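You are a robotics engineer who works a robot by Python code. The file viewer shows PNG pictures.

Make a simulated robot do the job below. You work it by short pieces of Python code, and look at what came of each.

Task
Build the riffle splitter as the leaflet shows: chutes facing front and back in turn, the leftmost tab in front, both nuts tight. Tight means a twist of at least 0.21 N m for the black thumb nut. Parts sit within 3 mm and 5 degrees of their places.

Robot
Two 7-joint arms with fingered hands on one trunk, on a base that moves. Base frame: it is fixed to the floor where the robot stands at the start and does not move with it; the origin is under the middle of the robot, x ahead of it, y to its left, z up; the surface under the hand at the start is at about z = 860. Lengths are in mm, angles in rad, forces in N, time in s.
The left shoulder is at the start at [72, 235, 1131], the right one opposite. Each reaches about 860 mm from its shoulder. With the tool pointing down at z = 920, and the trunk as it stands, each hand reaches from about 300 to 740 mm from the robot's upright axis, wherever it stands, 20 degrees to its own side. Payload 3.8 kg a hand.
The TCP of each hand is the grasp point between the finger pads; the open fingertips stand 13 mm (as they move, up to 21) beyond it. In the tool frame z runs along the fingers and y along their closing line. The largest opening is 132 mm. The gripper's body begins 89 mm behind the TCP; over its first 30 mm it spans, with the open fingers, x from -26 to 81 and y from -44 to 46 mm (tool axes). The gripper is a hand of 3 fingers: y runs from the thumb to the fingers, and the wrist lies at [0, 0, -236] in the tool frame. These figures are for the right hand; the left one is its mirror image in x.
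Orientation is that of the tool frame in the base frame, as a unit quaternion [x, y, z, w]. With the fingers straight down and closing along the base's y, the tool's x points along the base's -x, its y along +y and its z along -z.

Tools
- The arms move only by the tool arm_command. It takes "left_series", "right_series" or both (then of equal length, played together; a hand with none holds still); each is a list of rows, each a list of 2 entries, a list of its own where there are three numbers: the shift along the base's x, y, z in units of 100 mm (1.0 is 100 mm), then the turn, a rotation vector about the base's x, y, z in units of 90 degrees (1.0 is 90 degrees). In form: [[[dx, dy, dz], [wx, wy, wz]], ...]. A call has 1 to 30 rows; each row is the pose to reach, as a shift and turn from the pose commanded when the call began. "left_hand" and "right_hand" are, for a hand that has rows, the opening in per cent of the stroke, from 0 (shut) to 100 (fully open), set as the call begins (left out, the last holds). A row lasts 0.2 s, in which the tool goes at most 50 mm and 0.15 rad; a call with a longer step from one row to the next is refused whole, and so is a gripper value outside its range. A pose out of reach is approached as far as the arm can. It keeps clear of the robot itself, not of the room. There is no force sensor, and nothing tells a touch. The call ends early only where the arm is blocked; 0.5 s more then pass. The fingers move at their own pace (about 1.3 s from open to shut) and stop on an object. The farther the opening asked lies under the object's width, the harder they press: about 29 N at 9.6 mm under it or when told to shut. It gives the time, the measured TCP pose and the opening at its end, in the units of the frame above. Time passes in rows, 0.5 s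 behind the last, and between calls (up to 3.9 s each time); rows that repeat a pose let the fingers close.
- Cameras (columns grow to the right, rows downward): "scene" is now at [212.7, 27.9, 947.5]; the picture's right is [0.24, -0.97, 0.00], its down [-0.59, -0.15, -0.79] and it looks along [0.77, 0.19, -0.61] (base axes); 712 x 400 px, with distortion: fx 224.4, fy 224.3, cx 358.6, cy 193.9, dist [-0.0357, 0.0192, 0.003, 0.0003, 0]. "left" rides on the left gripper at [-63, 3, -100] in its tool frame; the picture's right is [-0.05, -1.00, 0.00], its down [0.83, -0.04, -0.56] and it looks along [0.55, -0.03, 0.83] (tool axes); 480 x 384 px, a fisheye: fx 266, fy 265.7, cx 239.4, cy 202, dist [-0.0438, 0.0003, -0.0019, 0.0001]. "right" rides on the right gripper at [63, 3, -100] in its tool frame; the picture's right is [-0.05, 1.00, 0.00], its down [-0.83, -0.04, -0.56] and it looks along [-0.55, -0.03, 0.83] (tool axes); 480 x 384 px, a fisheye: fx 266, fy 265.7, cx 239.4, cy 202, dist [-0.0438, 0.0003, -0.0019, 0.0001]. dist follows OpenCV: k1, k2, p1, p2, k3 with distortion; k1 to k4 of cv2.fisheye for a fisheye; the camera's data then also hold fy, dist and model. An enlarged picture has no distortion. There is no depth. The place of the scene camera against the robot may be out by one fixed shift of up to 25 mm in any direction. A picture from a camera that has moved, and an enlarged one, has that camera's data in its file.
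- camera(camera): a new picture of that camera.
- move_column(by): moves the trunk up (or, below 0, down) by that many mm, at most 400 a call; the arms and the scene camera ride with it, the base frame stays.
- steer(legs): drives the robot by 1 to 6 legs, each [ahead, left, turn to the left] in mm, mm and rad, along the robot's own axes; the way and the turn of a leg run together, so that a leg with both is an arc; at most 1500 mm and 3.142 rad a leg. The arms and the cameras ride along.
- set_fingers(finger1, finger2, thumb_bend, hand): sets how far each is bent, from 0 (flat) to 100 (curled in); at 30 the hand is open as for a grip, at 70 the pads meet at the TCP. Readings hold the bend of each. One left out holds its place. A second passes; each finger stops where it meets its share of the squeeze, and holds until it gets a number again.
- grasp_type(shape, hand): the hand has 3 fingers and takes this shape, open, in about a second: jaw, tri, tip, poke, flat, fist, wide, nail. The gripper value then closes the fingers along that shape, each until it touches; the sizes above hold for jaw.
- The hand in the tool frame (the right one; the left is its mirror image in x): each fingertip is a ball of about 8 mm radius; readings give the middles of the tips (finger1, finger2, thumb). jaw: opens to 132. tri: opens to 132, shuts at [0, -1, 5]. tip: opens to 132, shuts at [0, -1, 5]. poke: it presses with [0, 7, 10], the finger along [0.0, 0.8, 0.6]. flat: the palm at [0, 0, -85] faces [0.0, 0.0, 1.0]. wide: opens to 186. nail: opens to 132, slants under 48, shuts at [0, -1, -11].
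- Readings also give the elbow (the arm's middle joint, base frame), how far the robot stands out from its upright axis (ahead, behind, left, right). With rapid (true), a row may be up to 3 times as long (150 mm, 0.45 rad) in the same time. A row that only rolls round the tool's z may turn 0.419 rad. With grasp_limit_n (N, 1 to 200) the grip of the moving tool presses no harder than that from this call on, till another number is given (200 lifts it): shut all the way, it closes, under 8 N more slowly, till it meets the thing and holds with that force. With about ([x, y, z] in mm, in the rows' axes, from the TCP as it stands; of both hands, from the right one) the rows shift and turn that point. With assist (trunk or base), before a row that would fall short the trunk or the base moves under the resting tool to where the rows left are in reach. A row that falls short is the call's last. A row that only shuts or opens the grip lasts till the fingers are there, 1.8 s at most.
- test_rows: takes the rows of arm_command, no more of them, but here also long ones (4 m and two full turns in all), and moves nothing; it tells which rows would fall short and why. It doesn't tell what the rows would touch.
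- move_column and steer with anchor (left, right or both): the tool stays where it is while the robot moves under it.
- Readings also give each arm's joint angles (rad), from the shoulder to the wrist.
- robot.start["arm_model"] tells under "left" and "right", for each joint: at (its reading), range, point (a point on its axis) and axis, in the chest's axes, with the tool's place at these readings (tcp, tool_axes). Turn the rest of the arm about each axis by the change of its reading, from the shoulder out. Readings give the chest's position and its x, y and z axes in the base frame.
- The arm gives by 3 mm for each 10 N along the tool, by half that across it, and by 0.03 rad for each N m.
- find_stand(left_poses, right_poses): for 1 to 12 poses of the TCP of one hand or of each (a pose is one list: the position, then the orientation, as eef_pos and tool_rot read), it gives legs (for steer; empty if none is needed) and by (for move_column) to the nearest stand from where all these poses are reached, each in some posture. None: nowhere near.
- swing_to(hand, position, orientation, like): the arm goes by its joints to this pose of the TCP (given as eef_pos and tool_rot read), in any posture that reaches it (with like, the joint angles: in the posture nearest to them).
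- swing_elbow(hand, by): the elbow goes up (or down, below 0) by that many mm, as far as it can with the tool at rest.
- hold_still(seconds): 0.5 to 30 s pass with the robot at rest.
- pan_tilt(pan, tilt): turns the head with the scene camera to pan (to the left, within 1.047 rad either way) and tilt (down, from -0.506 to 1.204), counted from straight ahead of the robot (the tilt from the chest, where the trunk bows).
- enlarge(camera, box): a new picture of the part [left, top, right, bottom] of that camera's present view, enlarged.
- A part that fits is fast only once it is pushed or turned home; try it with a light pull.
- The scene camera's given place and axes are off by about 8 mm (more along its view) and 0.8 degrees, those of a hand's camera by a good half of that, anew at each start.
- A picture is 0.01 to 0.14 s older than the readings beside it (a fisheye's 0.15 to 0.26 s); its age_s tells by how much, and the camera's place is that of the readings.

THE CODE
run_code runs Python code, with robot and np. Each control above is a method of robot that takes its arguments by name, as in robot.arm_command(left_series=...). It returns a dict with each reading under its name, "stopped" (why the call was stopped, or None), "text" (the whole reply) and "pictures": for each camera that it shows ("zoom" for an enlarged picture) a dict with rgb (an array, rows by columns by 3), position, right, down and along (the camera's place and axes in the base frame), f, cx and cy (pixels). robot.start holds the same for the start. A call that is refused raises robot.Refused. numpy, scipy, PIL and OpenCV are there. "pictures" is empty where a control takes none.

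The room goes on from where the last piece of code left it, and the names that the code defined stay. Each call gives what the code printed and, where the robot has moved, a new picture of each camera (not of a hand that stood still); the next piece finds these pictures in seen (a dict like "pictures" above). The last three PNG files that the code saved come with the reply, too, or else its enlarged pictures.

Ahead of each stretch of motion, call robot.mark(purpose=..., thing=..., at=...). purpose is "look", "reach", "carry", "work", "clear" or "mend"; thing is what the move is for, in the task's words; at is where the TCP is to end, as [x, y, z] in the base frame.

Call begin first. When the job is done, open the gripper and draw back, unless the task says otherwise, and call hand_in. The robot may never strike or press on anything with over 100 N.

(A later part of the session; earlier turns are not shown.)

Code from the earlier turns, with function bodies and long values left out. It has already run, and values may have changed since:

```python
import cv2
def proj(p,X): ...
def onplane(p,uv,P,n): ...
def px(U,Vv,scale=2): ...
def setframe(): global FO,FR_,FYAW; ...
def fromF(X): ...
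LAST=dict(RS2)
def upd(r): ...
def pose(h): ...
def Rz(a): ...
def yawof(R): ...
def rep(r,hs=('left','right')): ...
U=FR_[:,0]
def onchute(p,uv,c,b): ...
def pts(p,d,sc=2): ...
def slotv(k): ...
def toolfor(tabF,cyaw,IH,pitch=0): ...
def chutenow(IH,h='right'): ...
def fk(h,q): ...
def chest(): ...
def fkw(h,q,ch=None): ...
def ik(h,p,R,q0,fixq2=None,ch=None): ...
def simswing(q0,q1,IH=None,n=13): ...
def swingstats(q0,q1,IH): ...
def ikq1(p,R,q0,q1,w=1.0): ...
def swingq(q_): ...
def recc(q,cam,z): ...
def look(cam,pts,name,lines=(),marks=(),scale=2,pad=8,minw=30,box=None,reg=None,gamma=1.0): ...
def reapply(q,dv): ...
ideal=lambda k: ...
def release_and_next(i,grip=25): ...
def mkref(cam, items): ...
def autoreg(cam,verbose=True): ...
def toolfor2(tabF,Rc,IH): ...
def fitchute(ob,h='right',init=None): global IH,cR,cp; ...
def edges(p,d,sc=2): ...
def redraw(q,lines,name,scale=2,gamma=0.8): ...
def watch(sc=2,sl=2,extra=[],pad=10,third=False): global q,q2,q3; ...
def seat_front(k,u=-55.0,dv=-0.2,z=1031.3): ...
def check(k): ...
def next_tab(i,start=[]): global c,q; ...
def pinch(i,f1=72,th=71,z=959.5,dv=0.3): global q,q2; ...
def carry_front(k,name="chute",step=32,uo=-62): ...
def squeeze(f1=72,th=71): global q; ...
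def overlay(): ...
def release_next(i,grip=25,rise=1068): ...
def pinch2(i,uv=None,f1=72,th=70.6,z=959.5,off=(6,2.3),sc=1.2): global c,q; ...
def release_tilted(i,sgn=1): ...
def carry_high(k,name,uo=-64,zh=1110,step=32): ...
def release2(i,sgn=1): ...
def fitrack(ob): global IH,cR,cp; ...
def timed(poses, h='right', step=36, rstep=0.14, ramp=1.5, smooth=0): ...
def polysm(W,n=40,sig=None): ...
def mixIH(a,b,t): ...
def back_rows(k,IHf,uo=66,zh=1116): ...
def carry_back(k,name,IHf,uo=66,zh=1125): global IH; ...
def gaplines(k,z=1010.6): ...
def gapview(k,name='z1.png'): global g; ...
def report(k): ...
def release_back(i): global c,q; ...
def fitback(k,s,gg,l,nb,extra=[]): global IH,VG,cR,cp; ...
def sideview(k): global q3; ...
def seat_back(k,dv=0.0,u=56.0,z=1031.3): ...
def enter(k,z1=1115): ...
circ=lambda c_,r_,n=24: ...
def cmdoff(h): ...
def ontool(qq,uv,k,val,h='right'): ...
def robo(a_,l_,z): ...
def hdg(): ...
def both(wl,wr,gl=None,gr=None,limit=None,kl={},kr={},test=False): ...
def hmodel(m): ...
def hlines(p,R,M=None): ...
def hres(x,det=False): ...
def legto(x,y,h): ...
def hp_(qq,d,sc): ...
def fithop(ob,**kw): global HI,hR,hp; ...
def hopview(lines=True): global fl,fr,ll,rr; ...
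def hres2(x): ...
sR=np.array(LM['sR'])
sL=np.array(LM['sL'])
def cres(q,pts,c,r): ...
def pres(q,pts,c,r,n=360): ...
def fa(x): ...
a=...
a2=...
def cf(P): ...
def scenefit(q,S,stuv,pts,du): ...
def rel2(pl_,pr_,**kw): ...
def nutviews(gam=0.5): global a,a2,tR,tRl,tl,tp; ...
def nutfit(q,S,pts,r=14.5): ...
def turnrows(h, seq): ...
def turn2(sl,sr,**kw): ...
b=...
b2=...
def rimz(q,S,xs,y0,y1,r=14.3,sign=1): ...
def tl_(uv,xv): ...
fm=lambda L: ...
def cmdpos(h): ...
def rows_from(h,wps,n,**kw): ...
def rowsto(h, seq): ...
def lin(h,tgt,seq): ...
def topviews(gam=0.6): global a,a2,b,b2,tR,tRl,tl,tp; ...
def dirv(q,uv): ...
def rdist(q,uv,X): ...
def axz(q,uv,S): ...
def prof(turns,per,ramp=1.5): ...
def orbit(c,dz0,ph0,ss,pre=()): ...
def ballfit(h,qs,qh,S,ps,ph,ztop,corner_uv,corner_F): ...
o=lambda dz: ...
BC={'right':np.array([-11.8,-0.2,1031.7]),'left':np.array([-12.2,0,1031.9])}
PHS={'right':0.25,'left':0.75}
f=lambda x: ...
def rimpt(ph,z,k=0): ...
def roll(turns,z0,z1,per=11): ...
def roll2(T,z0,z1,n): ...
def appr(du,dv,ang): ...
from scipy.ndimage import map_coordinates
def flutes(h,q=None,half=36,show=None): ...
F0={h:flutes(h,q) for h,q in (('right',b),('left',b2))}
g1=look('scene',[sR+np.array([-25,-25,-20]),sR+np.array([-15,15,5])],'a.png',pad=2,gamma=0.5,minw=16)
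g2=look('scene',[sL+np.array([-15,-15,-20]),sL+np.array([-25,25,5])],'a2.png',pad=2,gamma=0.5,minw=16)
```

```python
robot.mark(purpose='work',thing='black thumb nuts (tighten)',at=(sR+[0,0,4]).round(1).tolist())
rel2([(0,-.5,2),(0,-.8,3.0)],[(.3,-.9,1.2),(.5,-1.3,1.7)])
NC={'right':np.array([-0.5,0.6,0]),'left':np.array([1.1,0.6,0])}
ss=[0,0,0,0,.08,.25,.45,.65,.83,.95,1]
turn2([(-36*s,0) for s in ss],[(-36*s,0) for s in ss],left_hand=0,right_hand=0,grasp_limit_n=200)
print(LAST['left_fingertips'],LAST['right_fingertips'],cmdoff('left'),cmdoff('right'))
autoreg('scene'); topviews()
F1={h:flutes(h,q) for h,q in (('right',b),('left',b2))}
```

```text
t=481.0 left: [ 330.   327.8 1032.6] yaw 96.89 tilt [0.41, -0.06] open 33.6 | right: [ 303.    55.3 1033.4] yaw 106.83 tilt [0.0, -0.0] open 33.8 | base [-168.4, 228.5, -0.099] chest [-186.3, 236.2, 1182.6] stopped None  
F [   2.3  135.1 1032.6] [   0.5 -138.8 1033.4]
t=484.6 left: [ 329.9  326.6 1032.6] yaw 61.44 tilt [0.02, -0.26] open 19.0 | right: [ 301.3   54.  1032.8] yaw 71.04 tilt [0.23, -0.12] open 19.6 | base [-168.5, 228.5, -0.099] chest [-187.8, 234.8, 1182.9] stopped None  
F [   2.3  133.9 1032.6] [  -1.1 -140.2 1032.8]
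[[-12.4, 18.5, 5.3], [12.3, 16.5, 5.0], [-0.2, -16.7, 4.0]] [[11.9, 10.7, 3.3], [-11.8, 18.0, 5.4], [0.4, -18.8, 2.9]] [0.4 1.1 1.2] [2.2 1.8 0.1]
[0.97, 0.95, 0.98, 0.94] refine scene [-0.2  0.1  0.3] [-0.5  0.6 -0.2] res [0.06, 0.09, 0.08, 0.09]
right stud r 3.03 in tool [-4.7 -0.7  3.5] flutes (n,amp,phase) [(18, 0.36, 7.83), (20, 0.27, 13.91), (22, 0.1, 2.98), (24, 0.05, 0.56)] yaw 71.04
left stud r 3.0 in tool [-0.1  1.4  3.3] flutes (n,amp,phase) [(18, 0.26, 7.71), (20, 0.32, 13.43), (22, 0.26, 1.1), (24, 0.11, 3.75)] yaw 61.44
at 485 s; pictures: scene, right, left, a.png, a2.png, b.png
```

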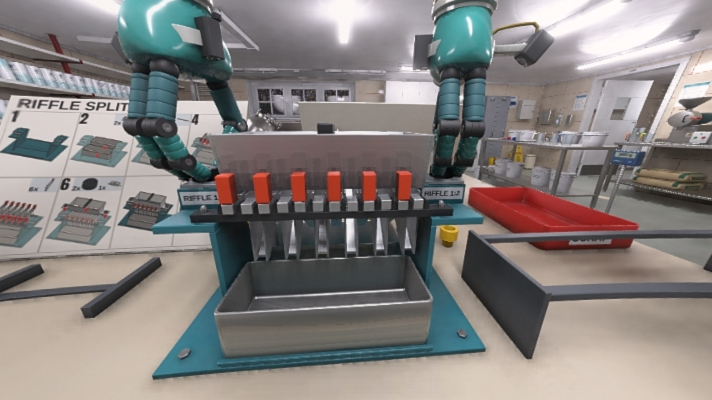

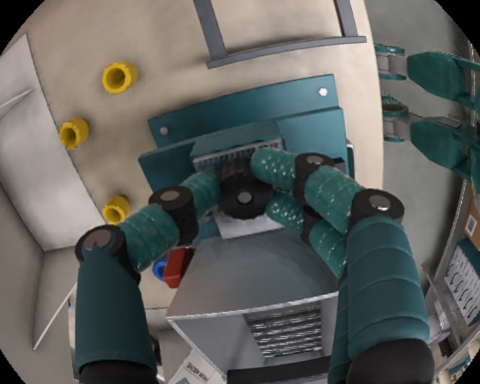

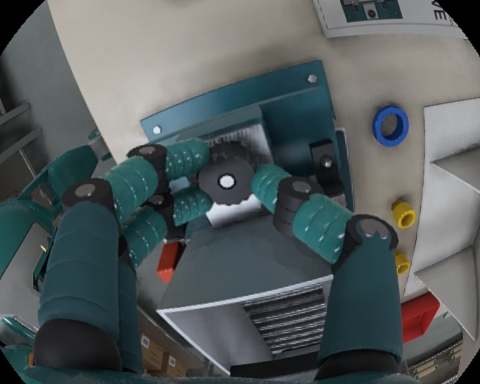

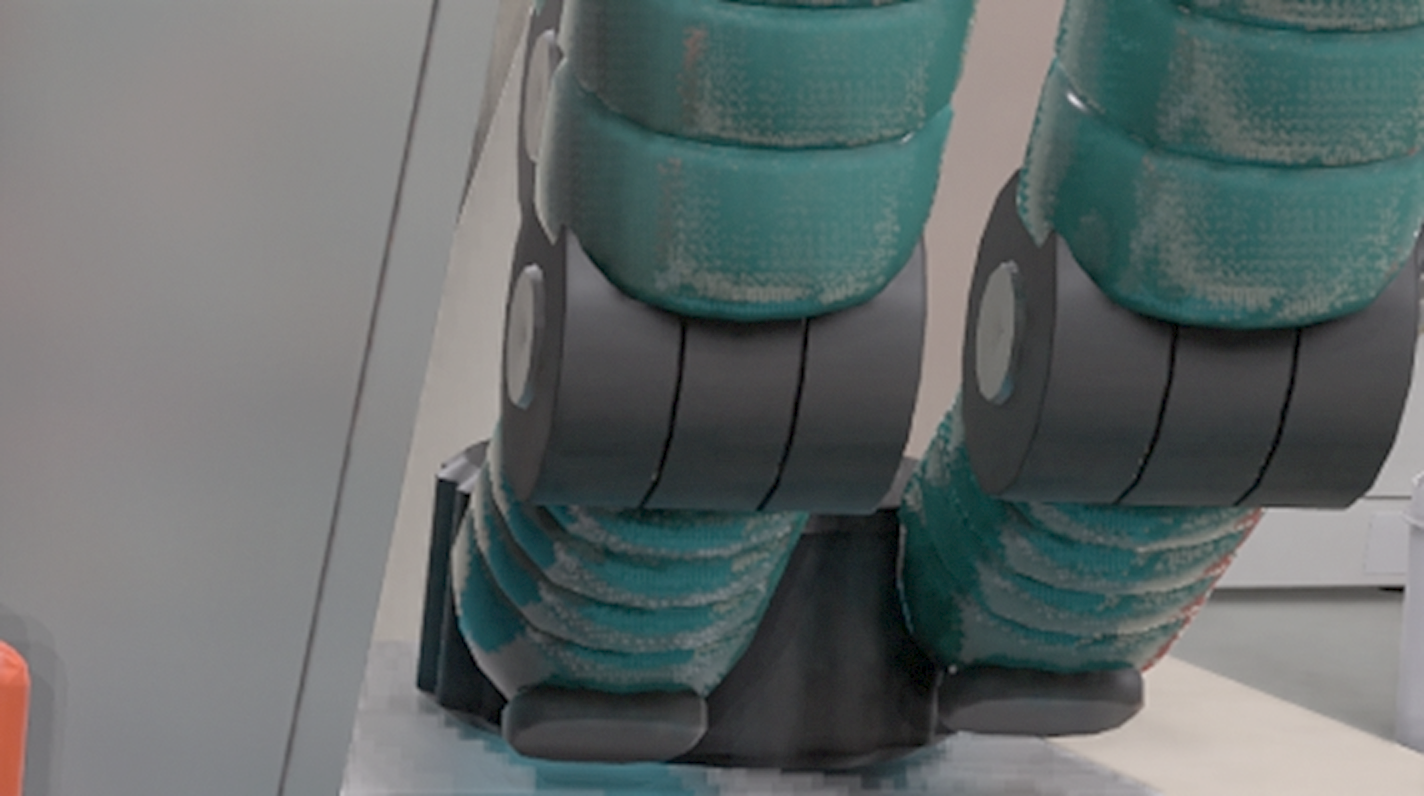

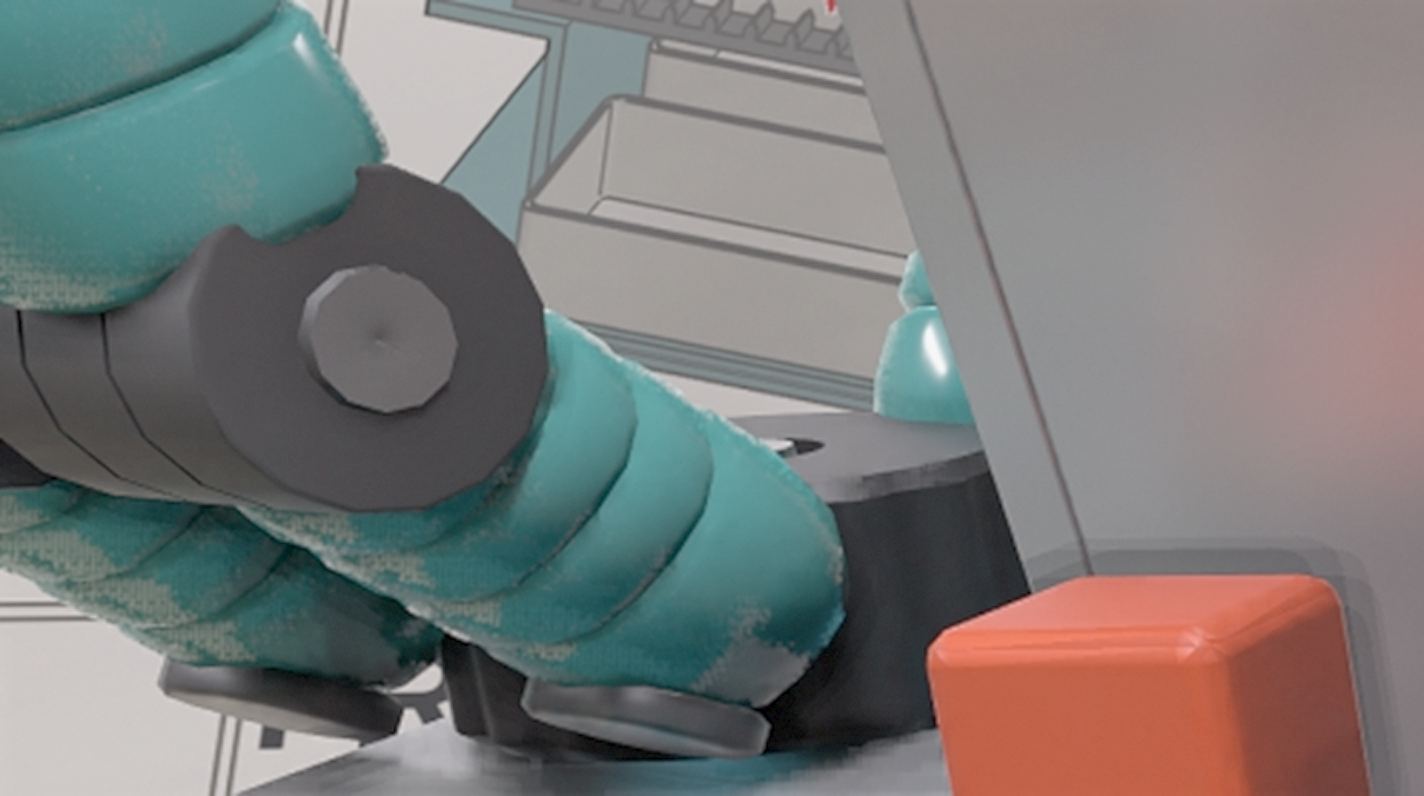

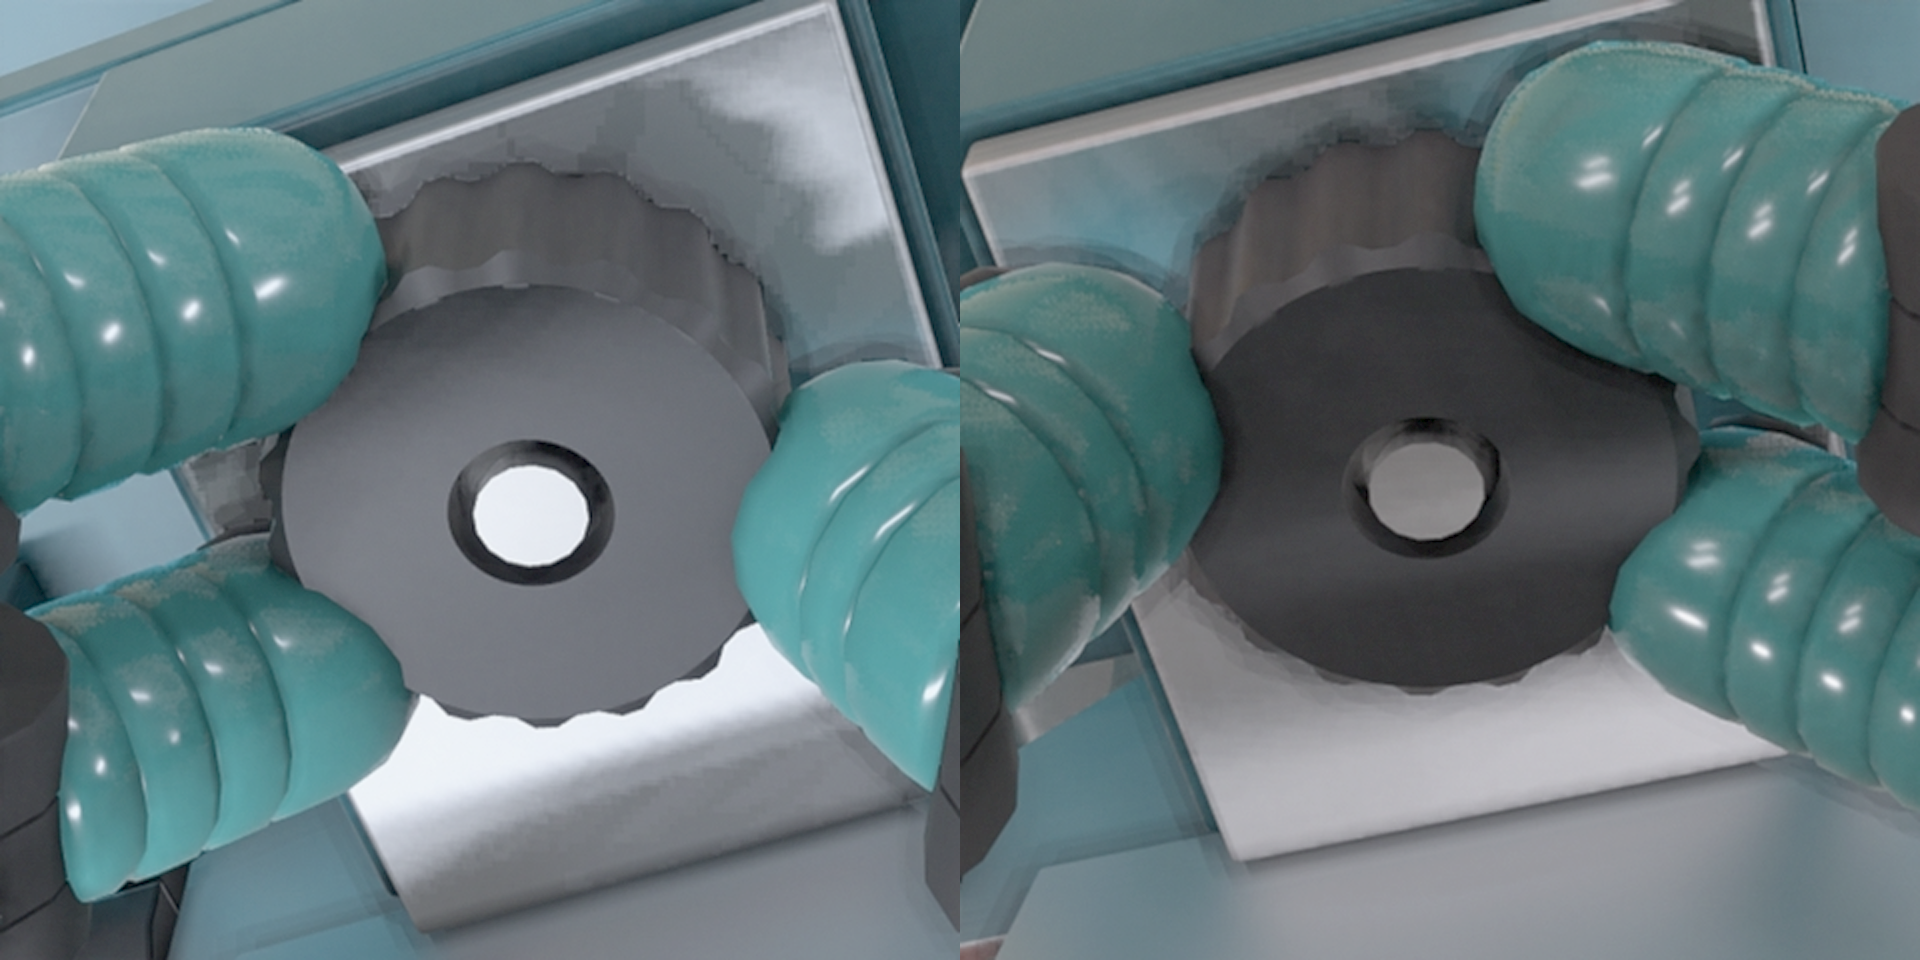

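```python
robot.mark(purpose='work',thing='black thumb nuts (tighten)',at=(sR+[0,0,4]).round(1).tolist())
ss=[0,0,.2,.6,.92,1]
turn2([(36*s,0) for s in ss],[(36*s,0) for s in ss],left_hand=24,right_hand=24)
print(LAST['left_fingertips'],LAST['right_fingertips'],cmdoff('left'),cmdoff('right'))
autoreg('scene'); topviews()
F2={h:flutes(h,q) for h,q in (('right',b),('left',b2))}
```

```text
t=487.1 left: [ 329.6  327.4 1032.9] yaw 96.89 tilt [0.25, -0.07] open 31.2 | right: [ 303.1   56.  1032.5] yaw 106.83 tilt [-0.25, 0.04] open 31.2 | base [-168.5, 228.5, -0.099] chest [-188.4, 235.3, 1184.7] stopped None  
F [   2.   134.6 1032.9] [   0.6 -138.1 1032.5]
[[-12.2, 24.1, 6.3], [12.0, 24.2, 4.5], [-0.6, -25.2, 3.7]] [[11.8, 23.8, 5.4], [-11.8, 25.0, 4.8], [-1.1, -24.2, 3.7]] [-0.3  0.6  0.6] [0.5 0.  0.4]
[0.96, 0.97, 1.0, 1.0] refine scene [-0.2  0.   0.1] [-0.5  0.1  0.1] res [0.02, 0.01, 0.01, 0.02]
right stud r 3.01 in tool [-1.4 -1.2  3.2] flutes (n,amp,phase) [(18, 0.35, 9.03), (20, 0.3, 0.7), (22, 0.11, 9.94), (24, 0.05, 10.86)] yaw 106.83
left stud r 3.12 in tool [-2.1  2.   3.6] flutes (n,amp,phase) [(18, 0.39, 7.89), (20, 0.32, 16.86), (22, 0.15, 7.42), (24, 0.03, 8.37)] yaw 96.89
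at 487 s; pictures: scene, right, left, a.png, a2.png, b.png
```

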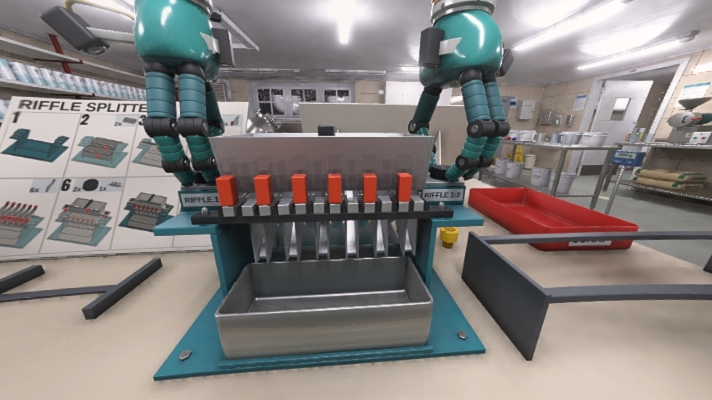

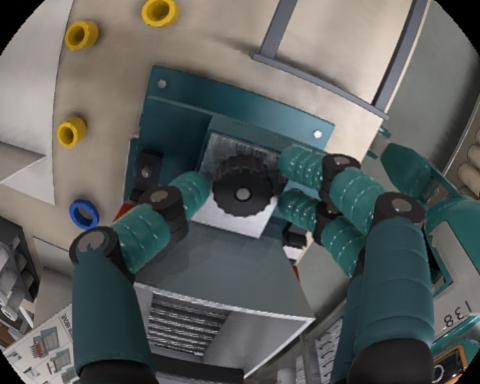

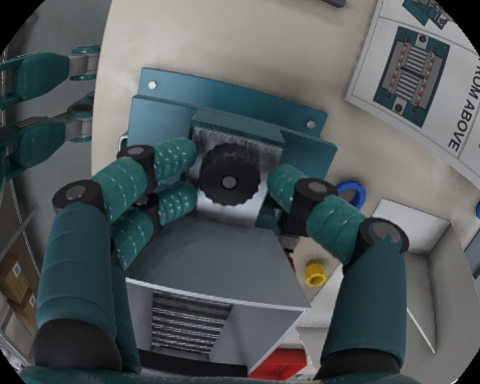

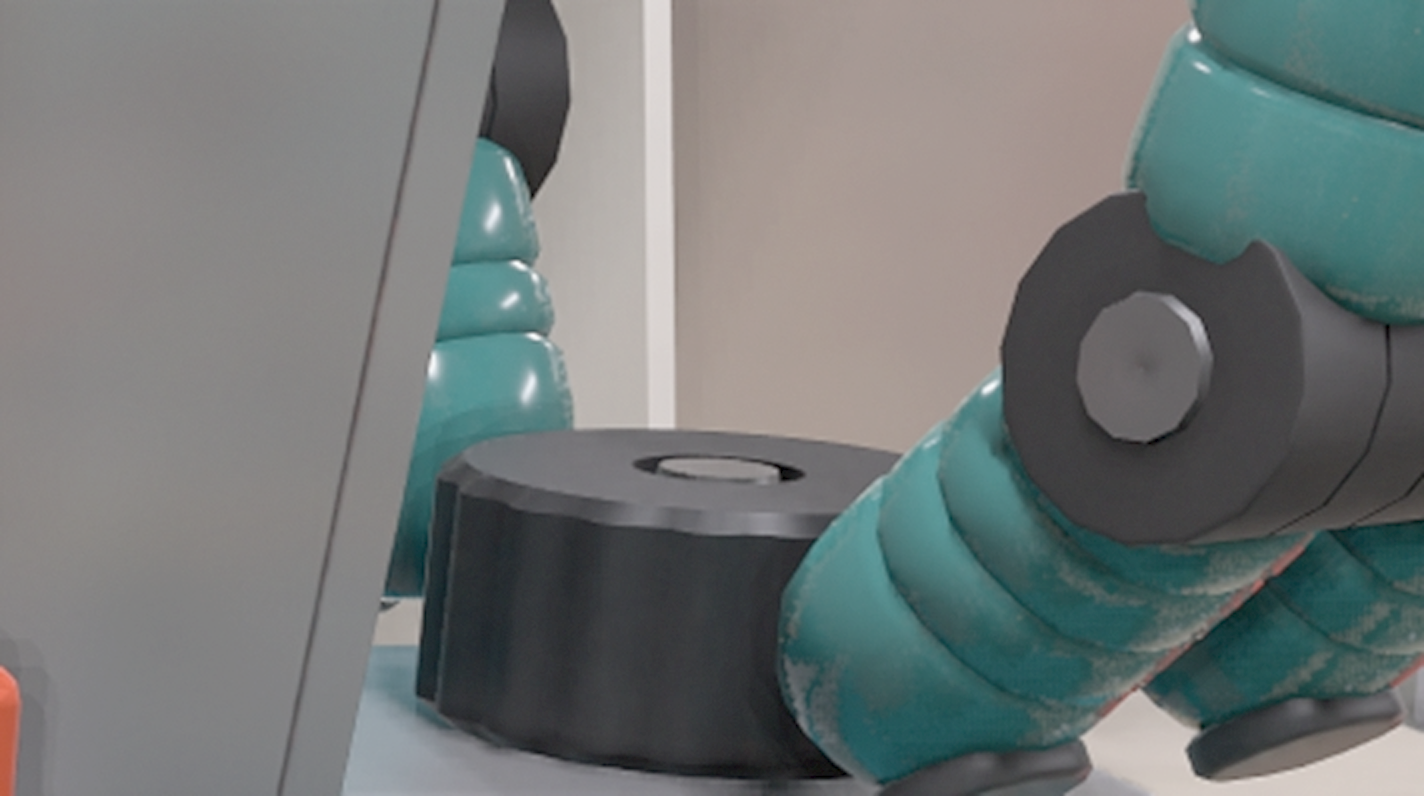

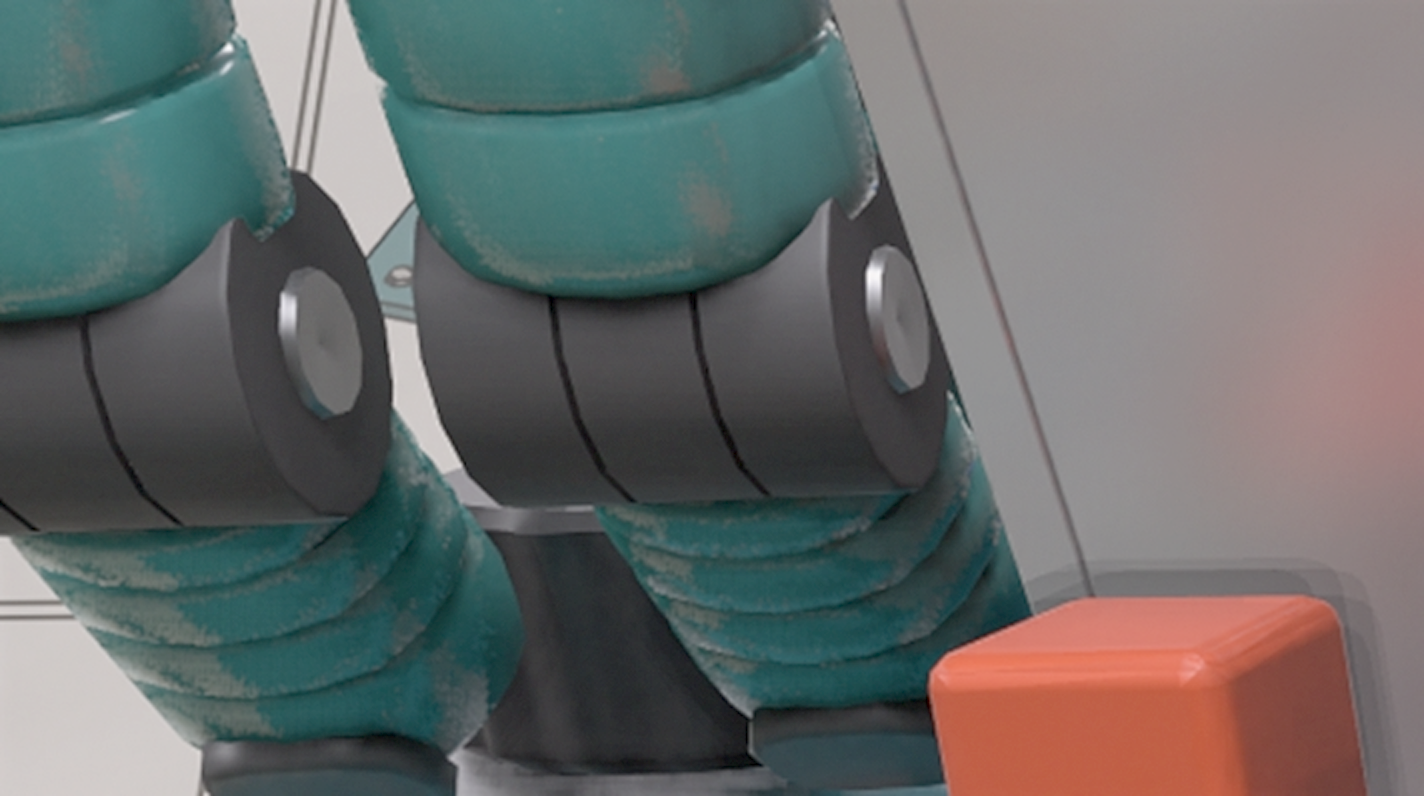

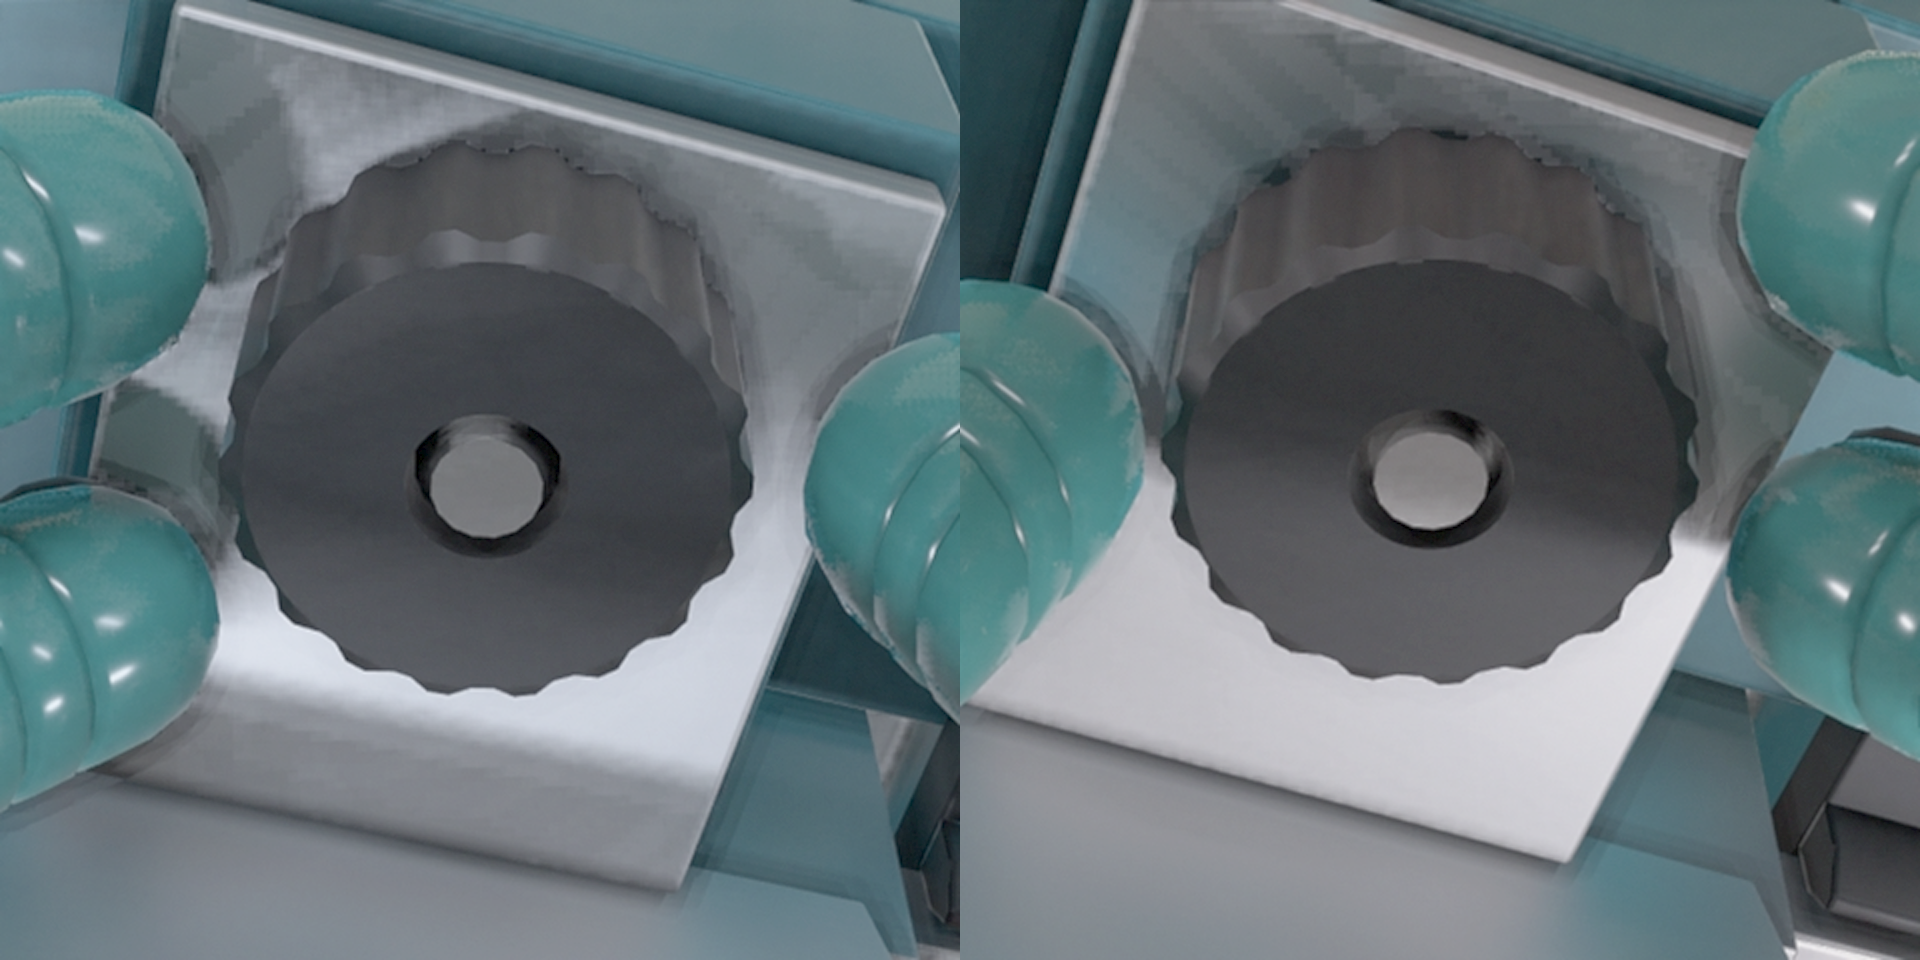

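```python
robot.mark(purpose='work',thing='black thumb nuts (tighten)',at=(sR+[0,0,4]).round(1).tolist())
ss=[0.001,0.002,0.003,0.004,.08,.25,.45,.65,.83,.95,1]
NC={'right':np.array([-2.0,0.0,0]),'left':np.array([0.3,1.0,0])}
rows={h:turnrows(h,[(-34*s,0) for s in ss]) for h in NC}
for h,dx in (('right',-2.3),('left',-0.6)):
    R=pose(h)[1]
    for i,(row,s) in enumerate(zip(rows[h],ss)):
        d=Rz(-34*s)@R[:,0]*dx*min(1,(i+1)/1.0); d[2]=0; row[0]=(np.array(row[0])+d/100).round(5).tolist()
r=upd(robot.arm_command(left_series=rows['left'],right_series=rows['right'],left_hand=0,right_hand=0)); rep(r)
print(LAST['left_fingertips'],LAST['right_fingertips'],cmdoff('left'),cmdoff('right'))
autoreg('scene'); topviews()
F3={h:flutes(h,q,half=26) for h,q in (('right',b),('left',b2))}
```

```text
t=489.7 left: [ 328.5  324.7 1033.2] yaw 63.09 tilt [0.02, -0.26] open 18.0 | right: [ 300.4   54.9 1033.2] yaw 73.01 tilt [-0.25, -0.04] open 18.8 | base [-168.5, 228.5, -0.099] chest [-189.6, 233.1, 1183.7] stopped None  
[[-12.1, 18.8, 5.9], [11.6, 12.2, 4.6], [0.3, -16.8, 3.2]] [[12.1, 11.6, 4.7], [-11.2, 17.5, 5.3], [0.4, -18.3, 3.0]] [1.4 3.8 0.7] [2.9 3.8 0.1]
[0.97, 0.97, 0.99, 0.99] refine scene [-0.2  0.   0.2] [-0.6  0.3  0. ] res [0.03, 0.03, 0.02, 0.04]
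right stud r 3.03 in tool [-2.8 -2.5  3.9] flutes (n,amp,phase) [(18, 0.36, 19.99), (20, 0.31, 7.07), (22, 0.23, 13.02), (24, 0.13, 3.14)] yaw 73.01
left stud r 3.05 in tool [-2.4  2.5  3.9] flutes (n,amp,phase) [(18, 0.47, 6.95), (20, 0.51, 12.03), (22, 0.4, 15.99), (24, 0.21, 3.14)] yaw 63.09
at 490 s; pictures: scene, right, left, a.png, a2.png, b.png
```

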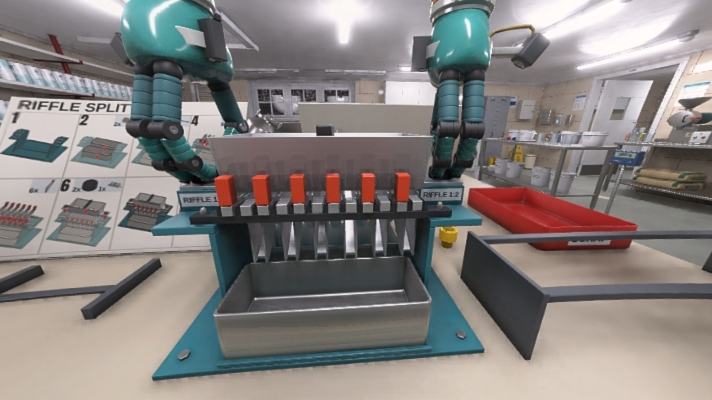

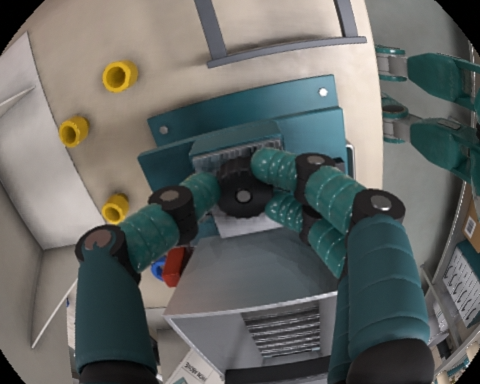

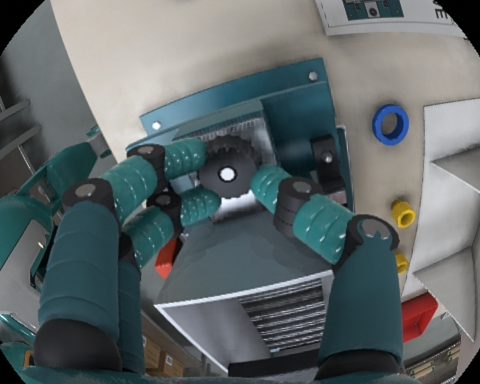

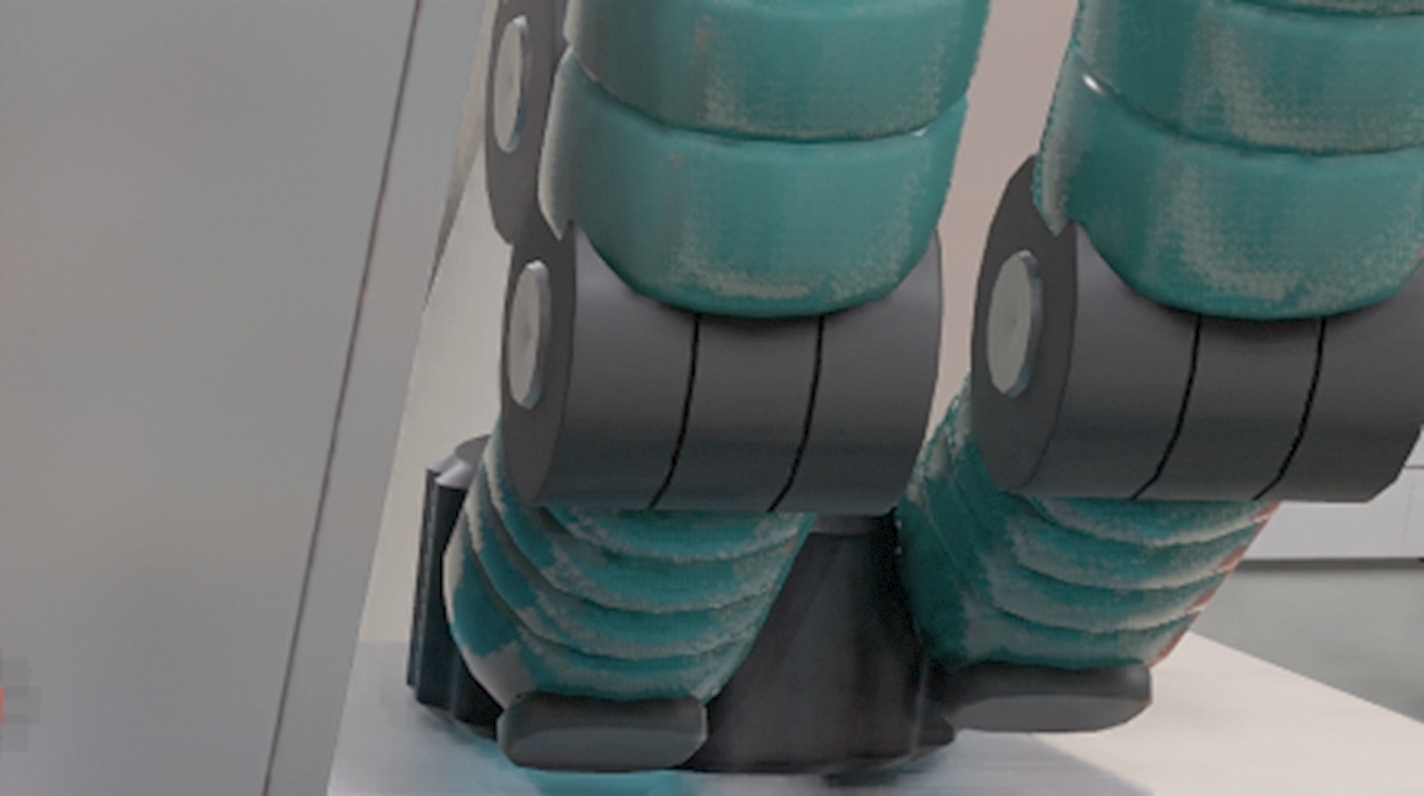

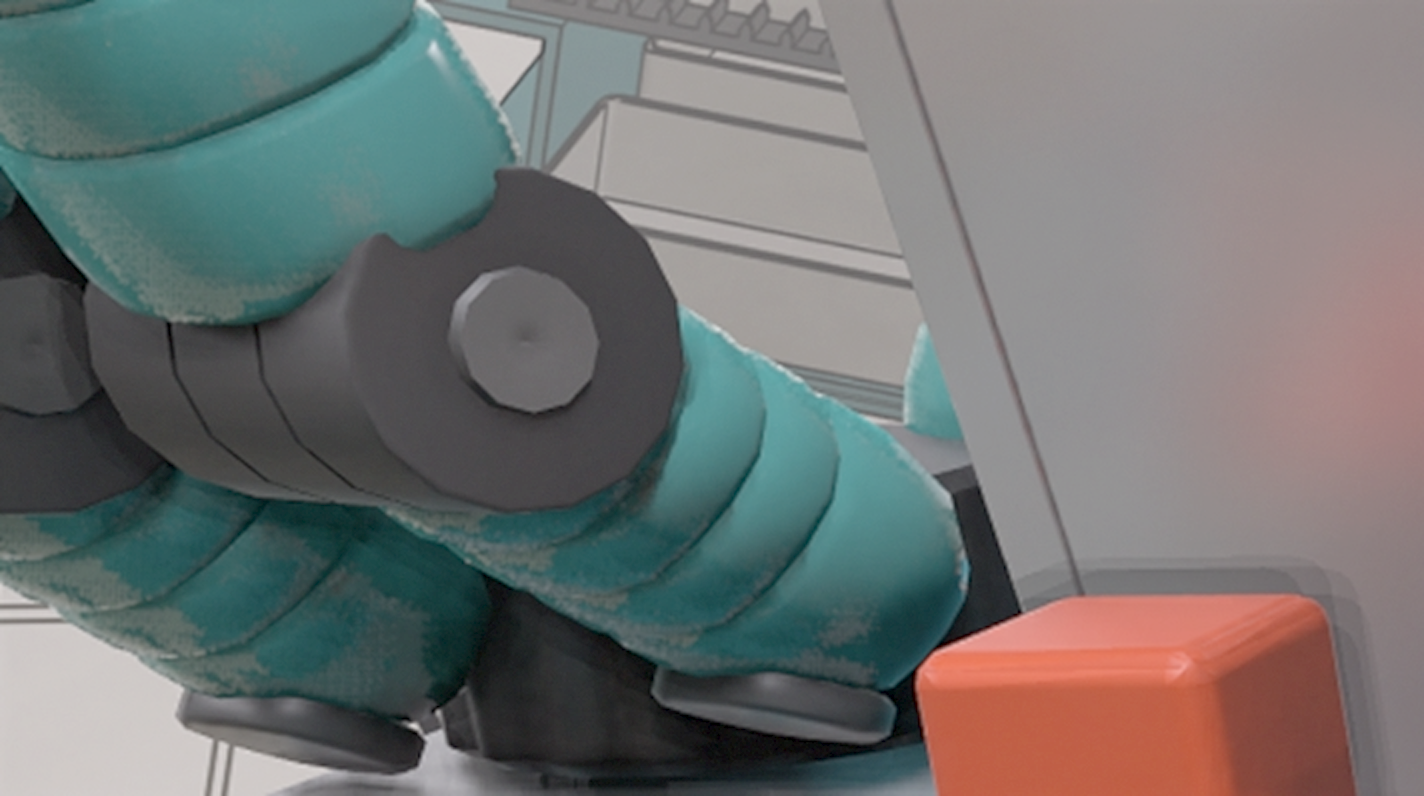

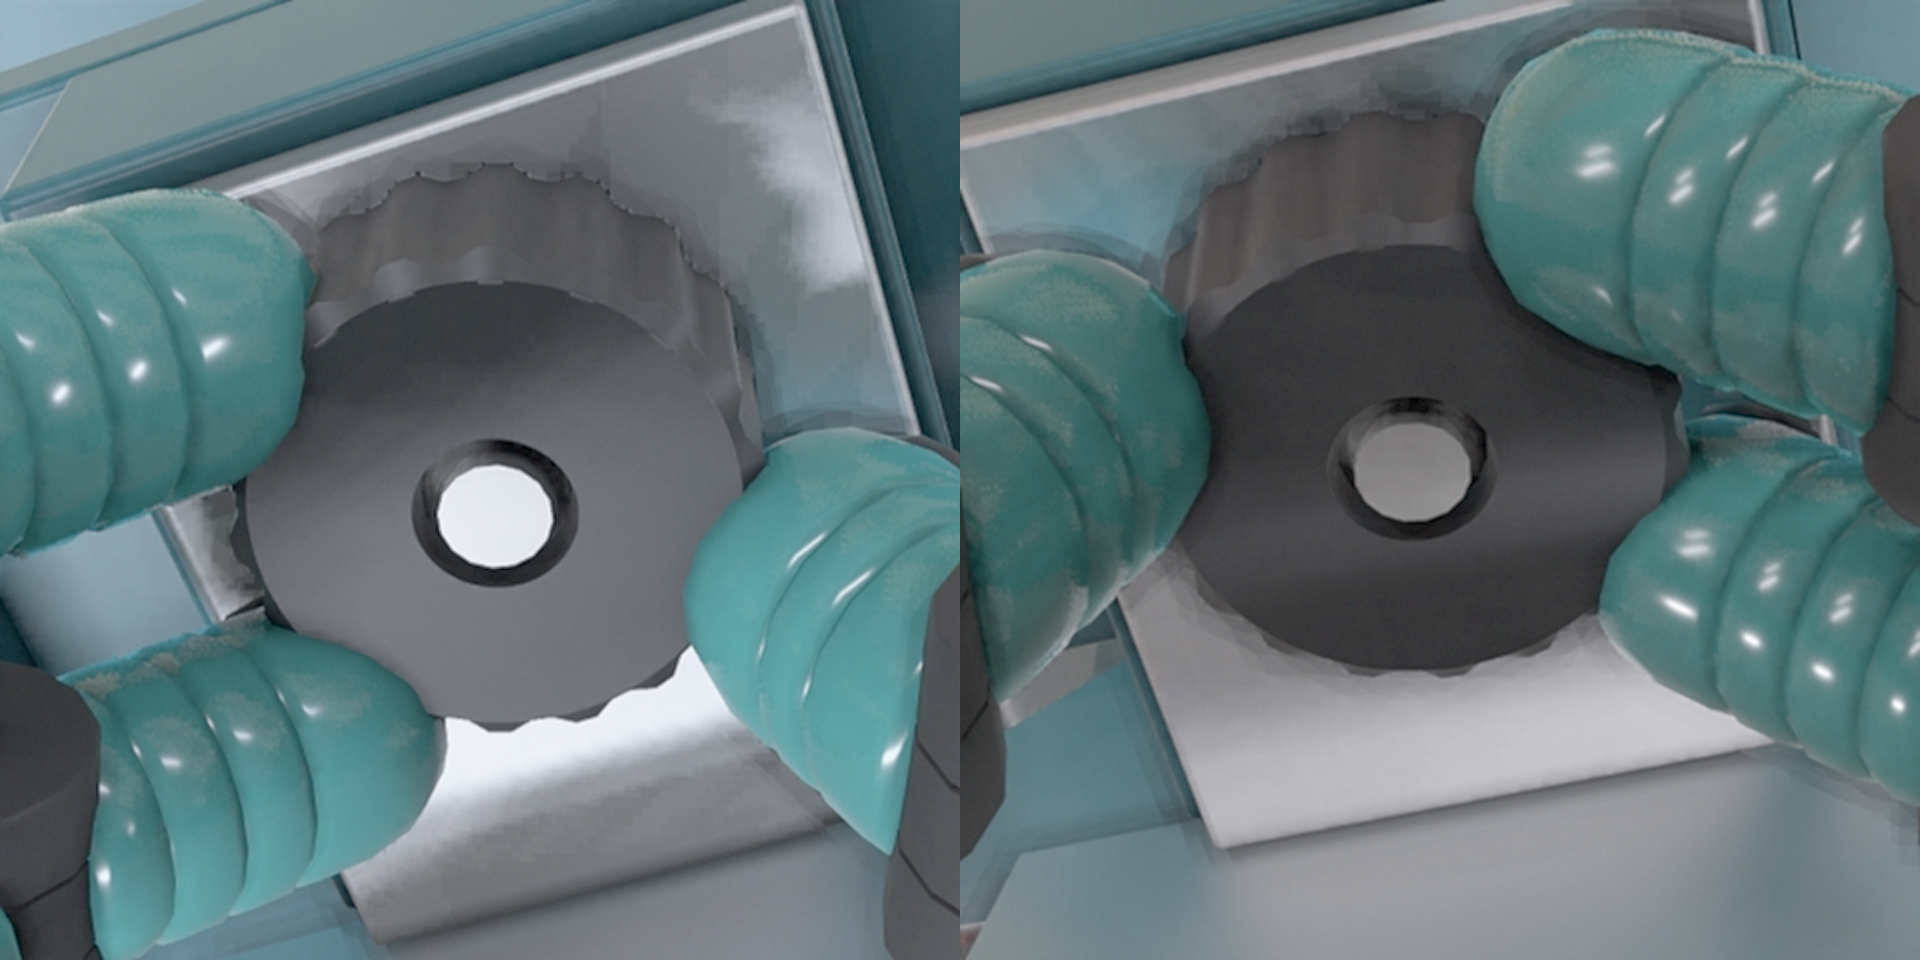

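```python
def nutrel(h,q):
    S=sR if h=='right' else sL
    g=cv2.GaussianBlur(q['im'].astype(float).mean(2),(0,0),1.0)
    samp=lambda P:(lambda uv:map_coordinates(g,[uv[:,1],uv[:,0]],order=3))((proj(q,P)+.5)*2-.5)
    def edge(c,r0,r1,A,sg):
        rr=np.linspace(r0,r1,int((r1-r0)/0.02)); E=[];W=[]
        for t in A:
            d=np.array([np.cos(t),np.sin(t),0]); v=np.gradient(samp(c+rr[:,None]*d))*sg; k=np.argmax(v); E.append(c+rr[k]*d); W.append(v[k])
        return np.array(E),np.array(W)
    def rob(E):
        m=np.ones(len(E),bool)
        for i in range(4):
            c2,r_=cf(E[m]); res=np.abs(np.linalg.norm(E[:,:2]-c2,axis=1)-r_); m=res<=max(np.percentile(res,65),0.04)
        return c2,r_
    A=np.radians(np.arange(0,360,3)); c=S.copy()
    for r0,r1 in ((1,4.3),(2,3.8),(2.6,3.4)):
        E,W=edge(c,r0,r1,A,-1); c2,rs=rob(E); c=np.r_[c2,S[2]]
    E,W=edge(c,4.15,4.85,A,1); ch,rh=rob(E[W>np.percentile(W,35)])
    far=(c-q['position']); tn=np.linalg.norm(far[:2])/abs(far[2]); f=far[:2]/np.linalg.norm(far[:2]); d=ch-c[:2]
    return 'rs %.2f rh %.2f  dz %.3f lateral %.3f'%(rs,rh,(d@f)/tn,d@[-f[1],f[0]])
for h in ('right','left'):
    for n,F in enumerate((F0,F1,F2,F3)): print(h,n,nutrel(h,F[h]))
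```

```text
right 0 rs 3.00 rh 4.33  dz -0.143 lateral 0.004
right 1 rs 3.02 rh 4.38  dz -0.243 lateral -0.014
right 2 rs 3.01 rh 4.34  dz -0.116 lateral -0.011
right 3 rs 3.03 rh 4.39  dz -0.266 lateral -0.003
left 0 rs 3.01 rh 4.37  dz -0.151 lateral 0.001
left 1 rs 3.02 rh 4.37  dz -0.237 lateral -0.012
left 2 rs 3.04 rh 4.42  dz -0.101 lateral 0.000
left 3 rs 3.04 rh 4.40  dz -0.244 lateral -0.009
at 490 s; pictures: none, as the robot has not moved
```

```python
robot.mark(purpose='work',thing='black thumb nuts (tighten)',at=(sR+[0,0,4]).round(1).tolist())
NC={'right':np.array([0.3,0.0,0]),'left':np.array([0.9,1.0,0])}
ss=[0,0,.2,.6,.92,1]
turn2([(34*s,0) for s in ss],[(34*s,0) for s in ss],left_hand=24,right_hand=24)
print(LAST['left_fingertips'],LAST['right_fingertips'],cmdoff('left'),cmdoff('right'))
autoreg('scene'); topviews()
F4={h:flutes(h,q) for h,q in (('right',b),('left',b2))}
for h in F4: print(h,nutrel(h,F4[h]))
```

```text
t=492.2 left: [ 328.9  328.2 1032.6] yaw 96.97 tilt [0.82, -0.11] open 31.6 | right: [ 304.2   57.7 1033.2] yaw 106.83 tilt [-0.07, -0.09] open 31.1 | base [-168.5, 228.5, -0.099] chest [-187.5, 236.4, 1183.7] stopped None  
F [   1.2  135.4 1032.6] [   1.5 -136.3 1033.2]
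[[-12.1, 24.5, 5.1], [11.8, 24.0, 4.8], [0.3, -24.9, 3.7]] [[12.3, 24.4, 4.6], [-11.6, 24.1, 5.3], [-0.2, -24.7, 4.0]] [0.5 0.8 1. ] [-1.3  0.8 -0.2]
[0.95, 0.96, 0.98, 0.94] refine scene [-0.2  0.1  0.2] [-0.6  0.2 -0.2] res [0.02, 0.05, 0.03, 0.05]
right stud r 3.04 in tool [-0.6  2.2  3.9] flutes (n,amp,phase) [(18, 0.37, 0.29), (20, 0.32, 10.91), (22, 0.11, 3.3), (24, 0.06, 3.79)] yaw 106.83
left stud r 3.03 in tool [-1.8  1.3  3.3] flutes (n,amp,phase) [(18, 0.38, 6.48), (20, 0.3, 15.54), (22, 0.14, 6.87), (24, 0.03, 5.9)] yaw 96.97
right rs 3.03 rh 4.39  dz -0.117 lateral 0.002
left rs 2.98 rh 4.34  dz -0.114 lateral -0.003
at 492 s; pictures: scene, right, left, a.png, a2.png, b.png
```

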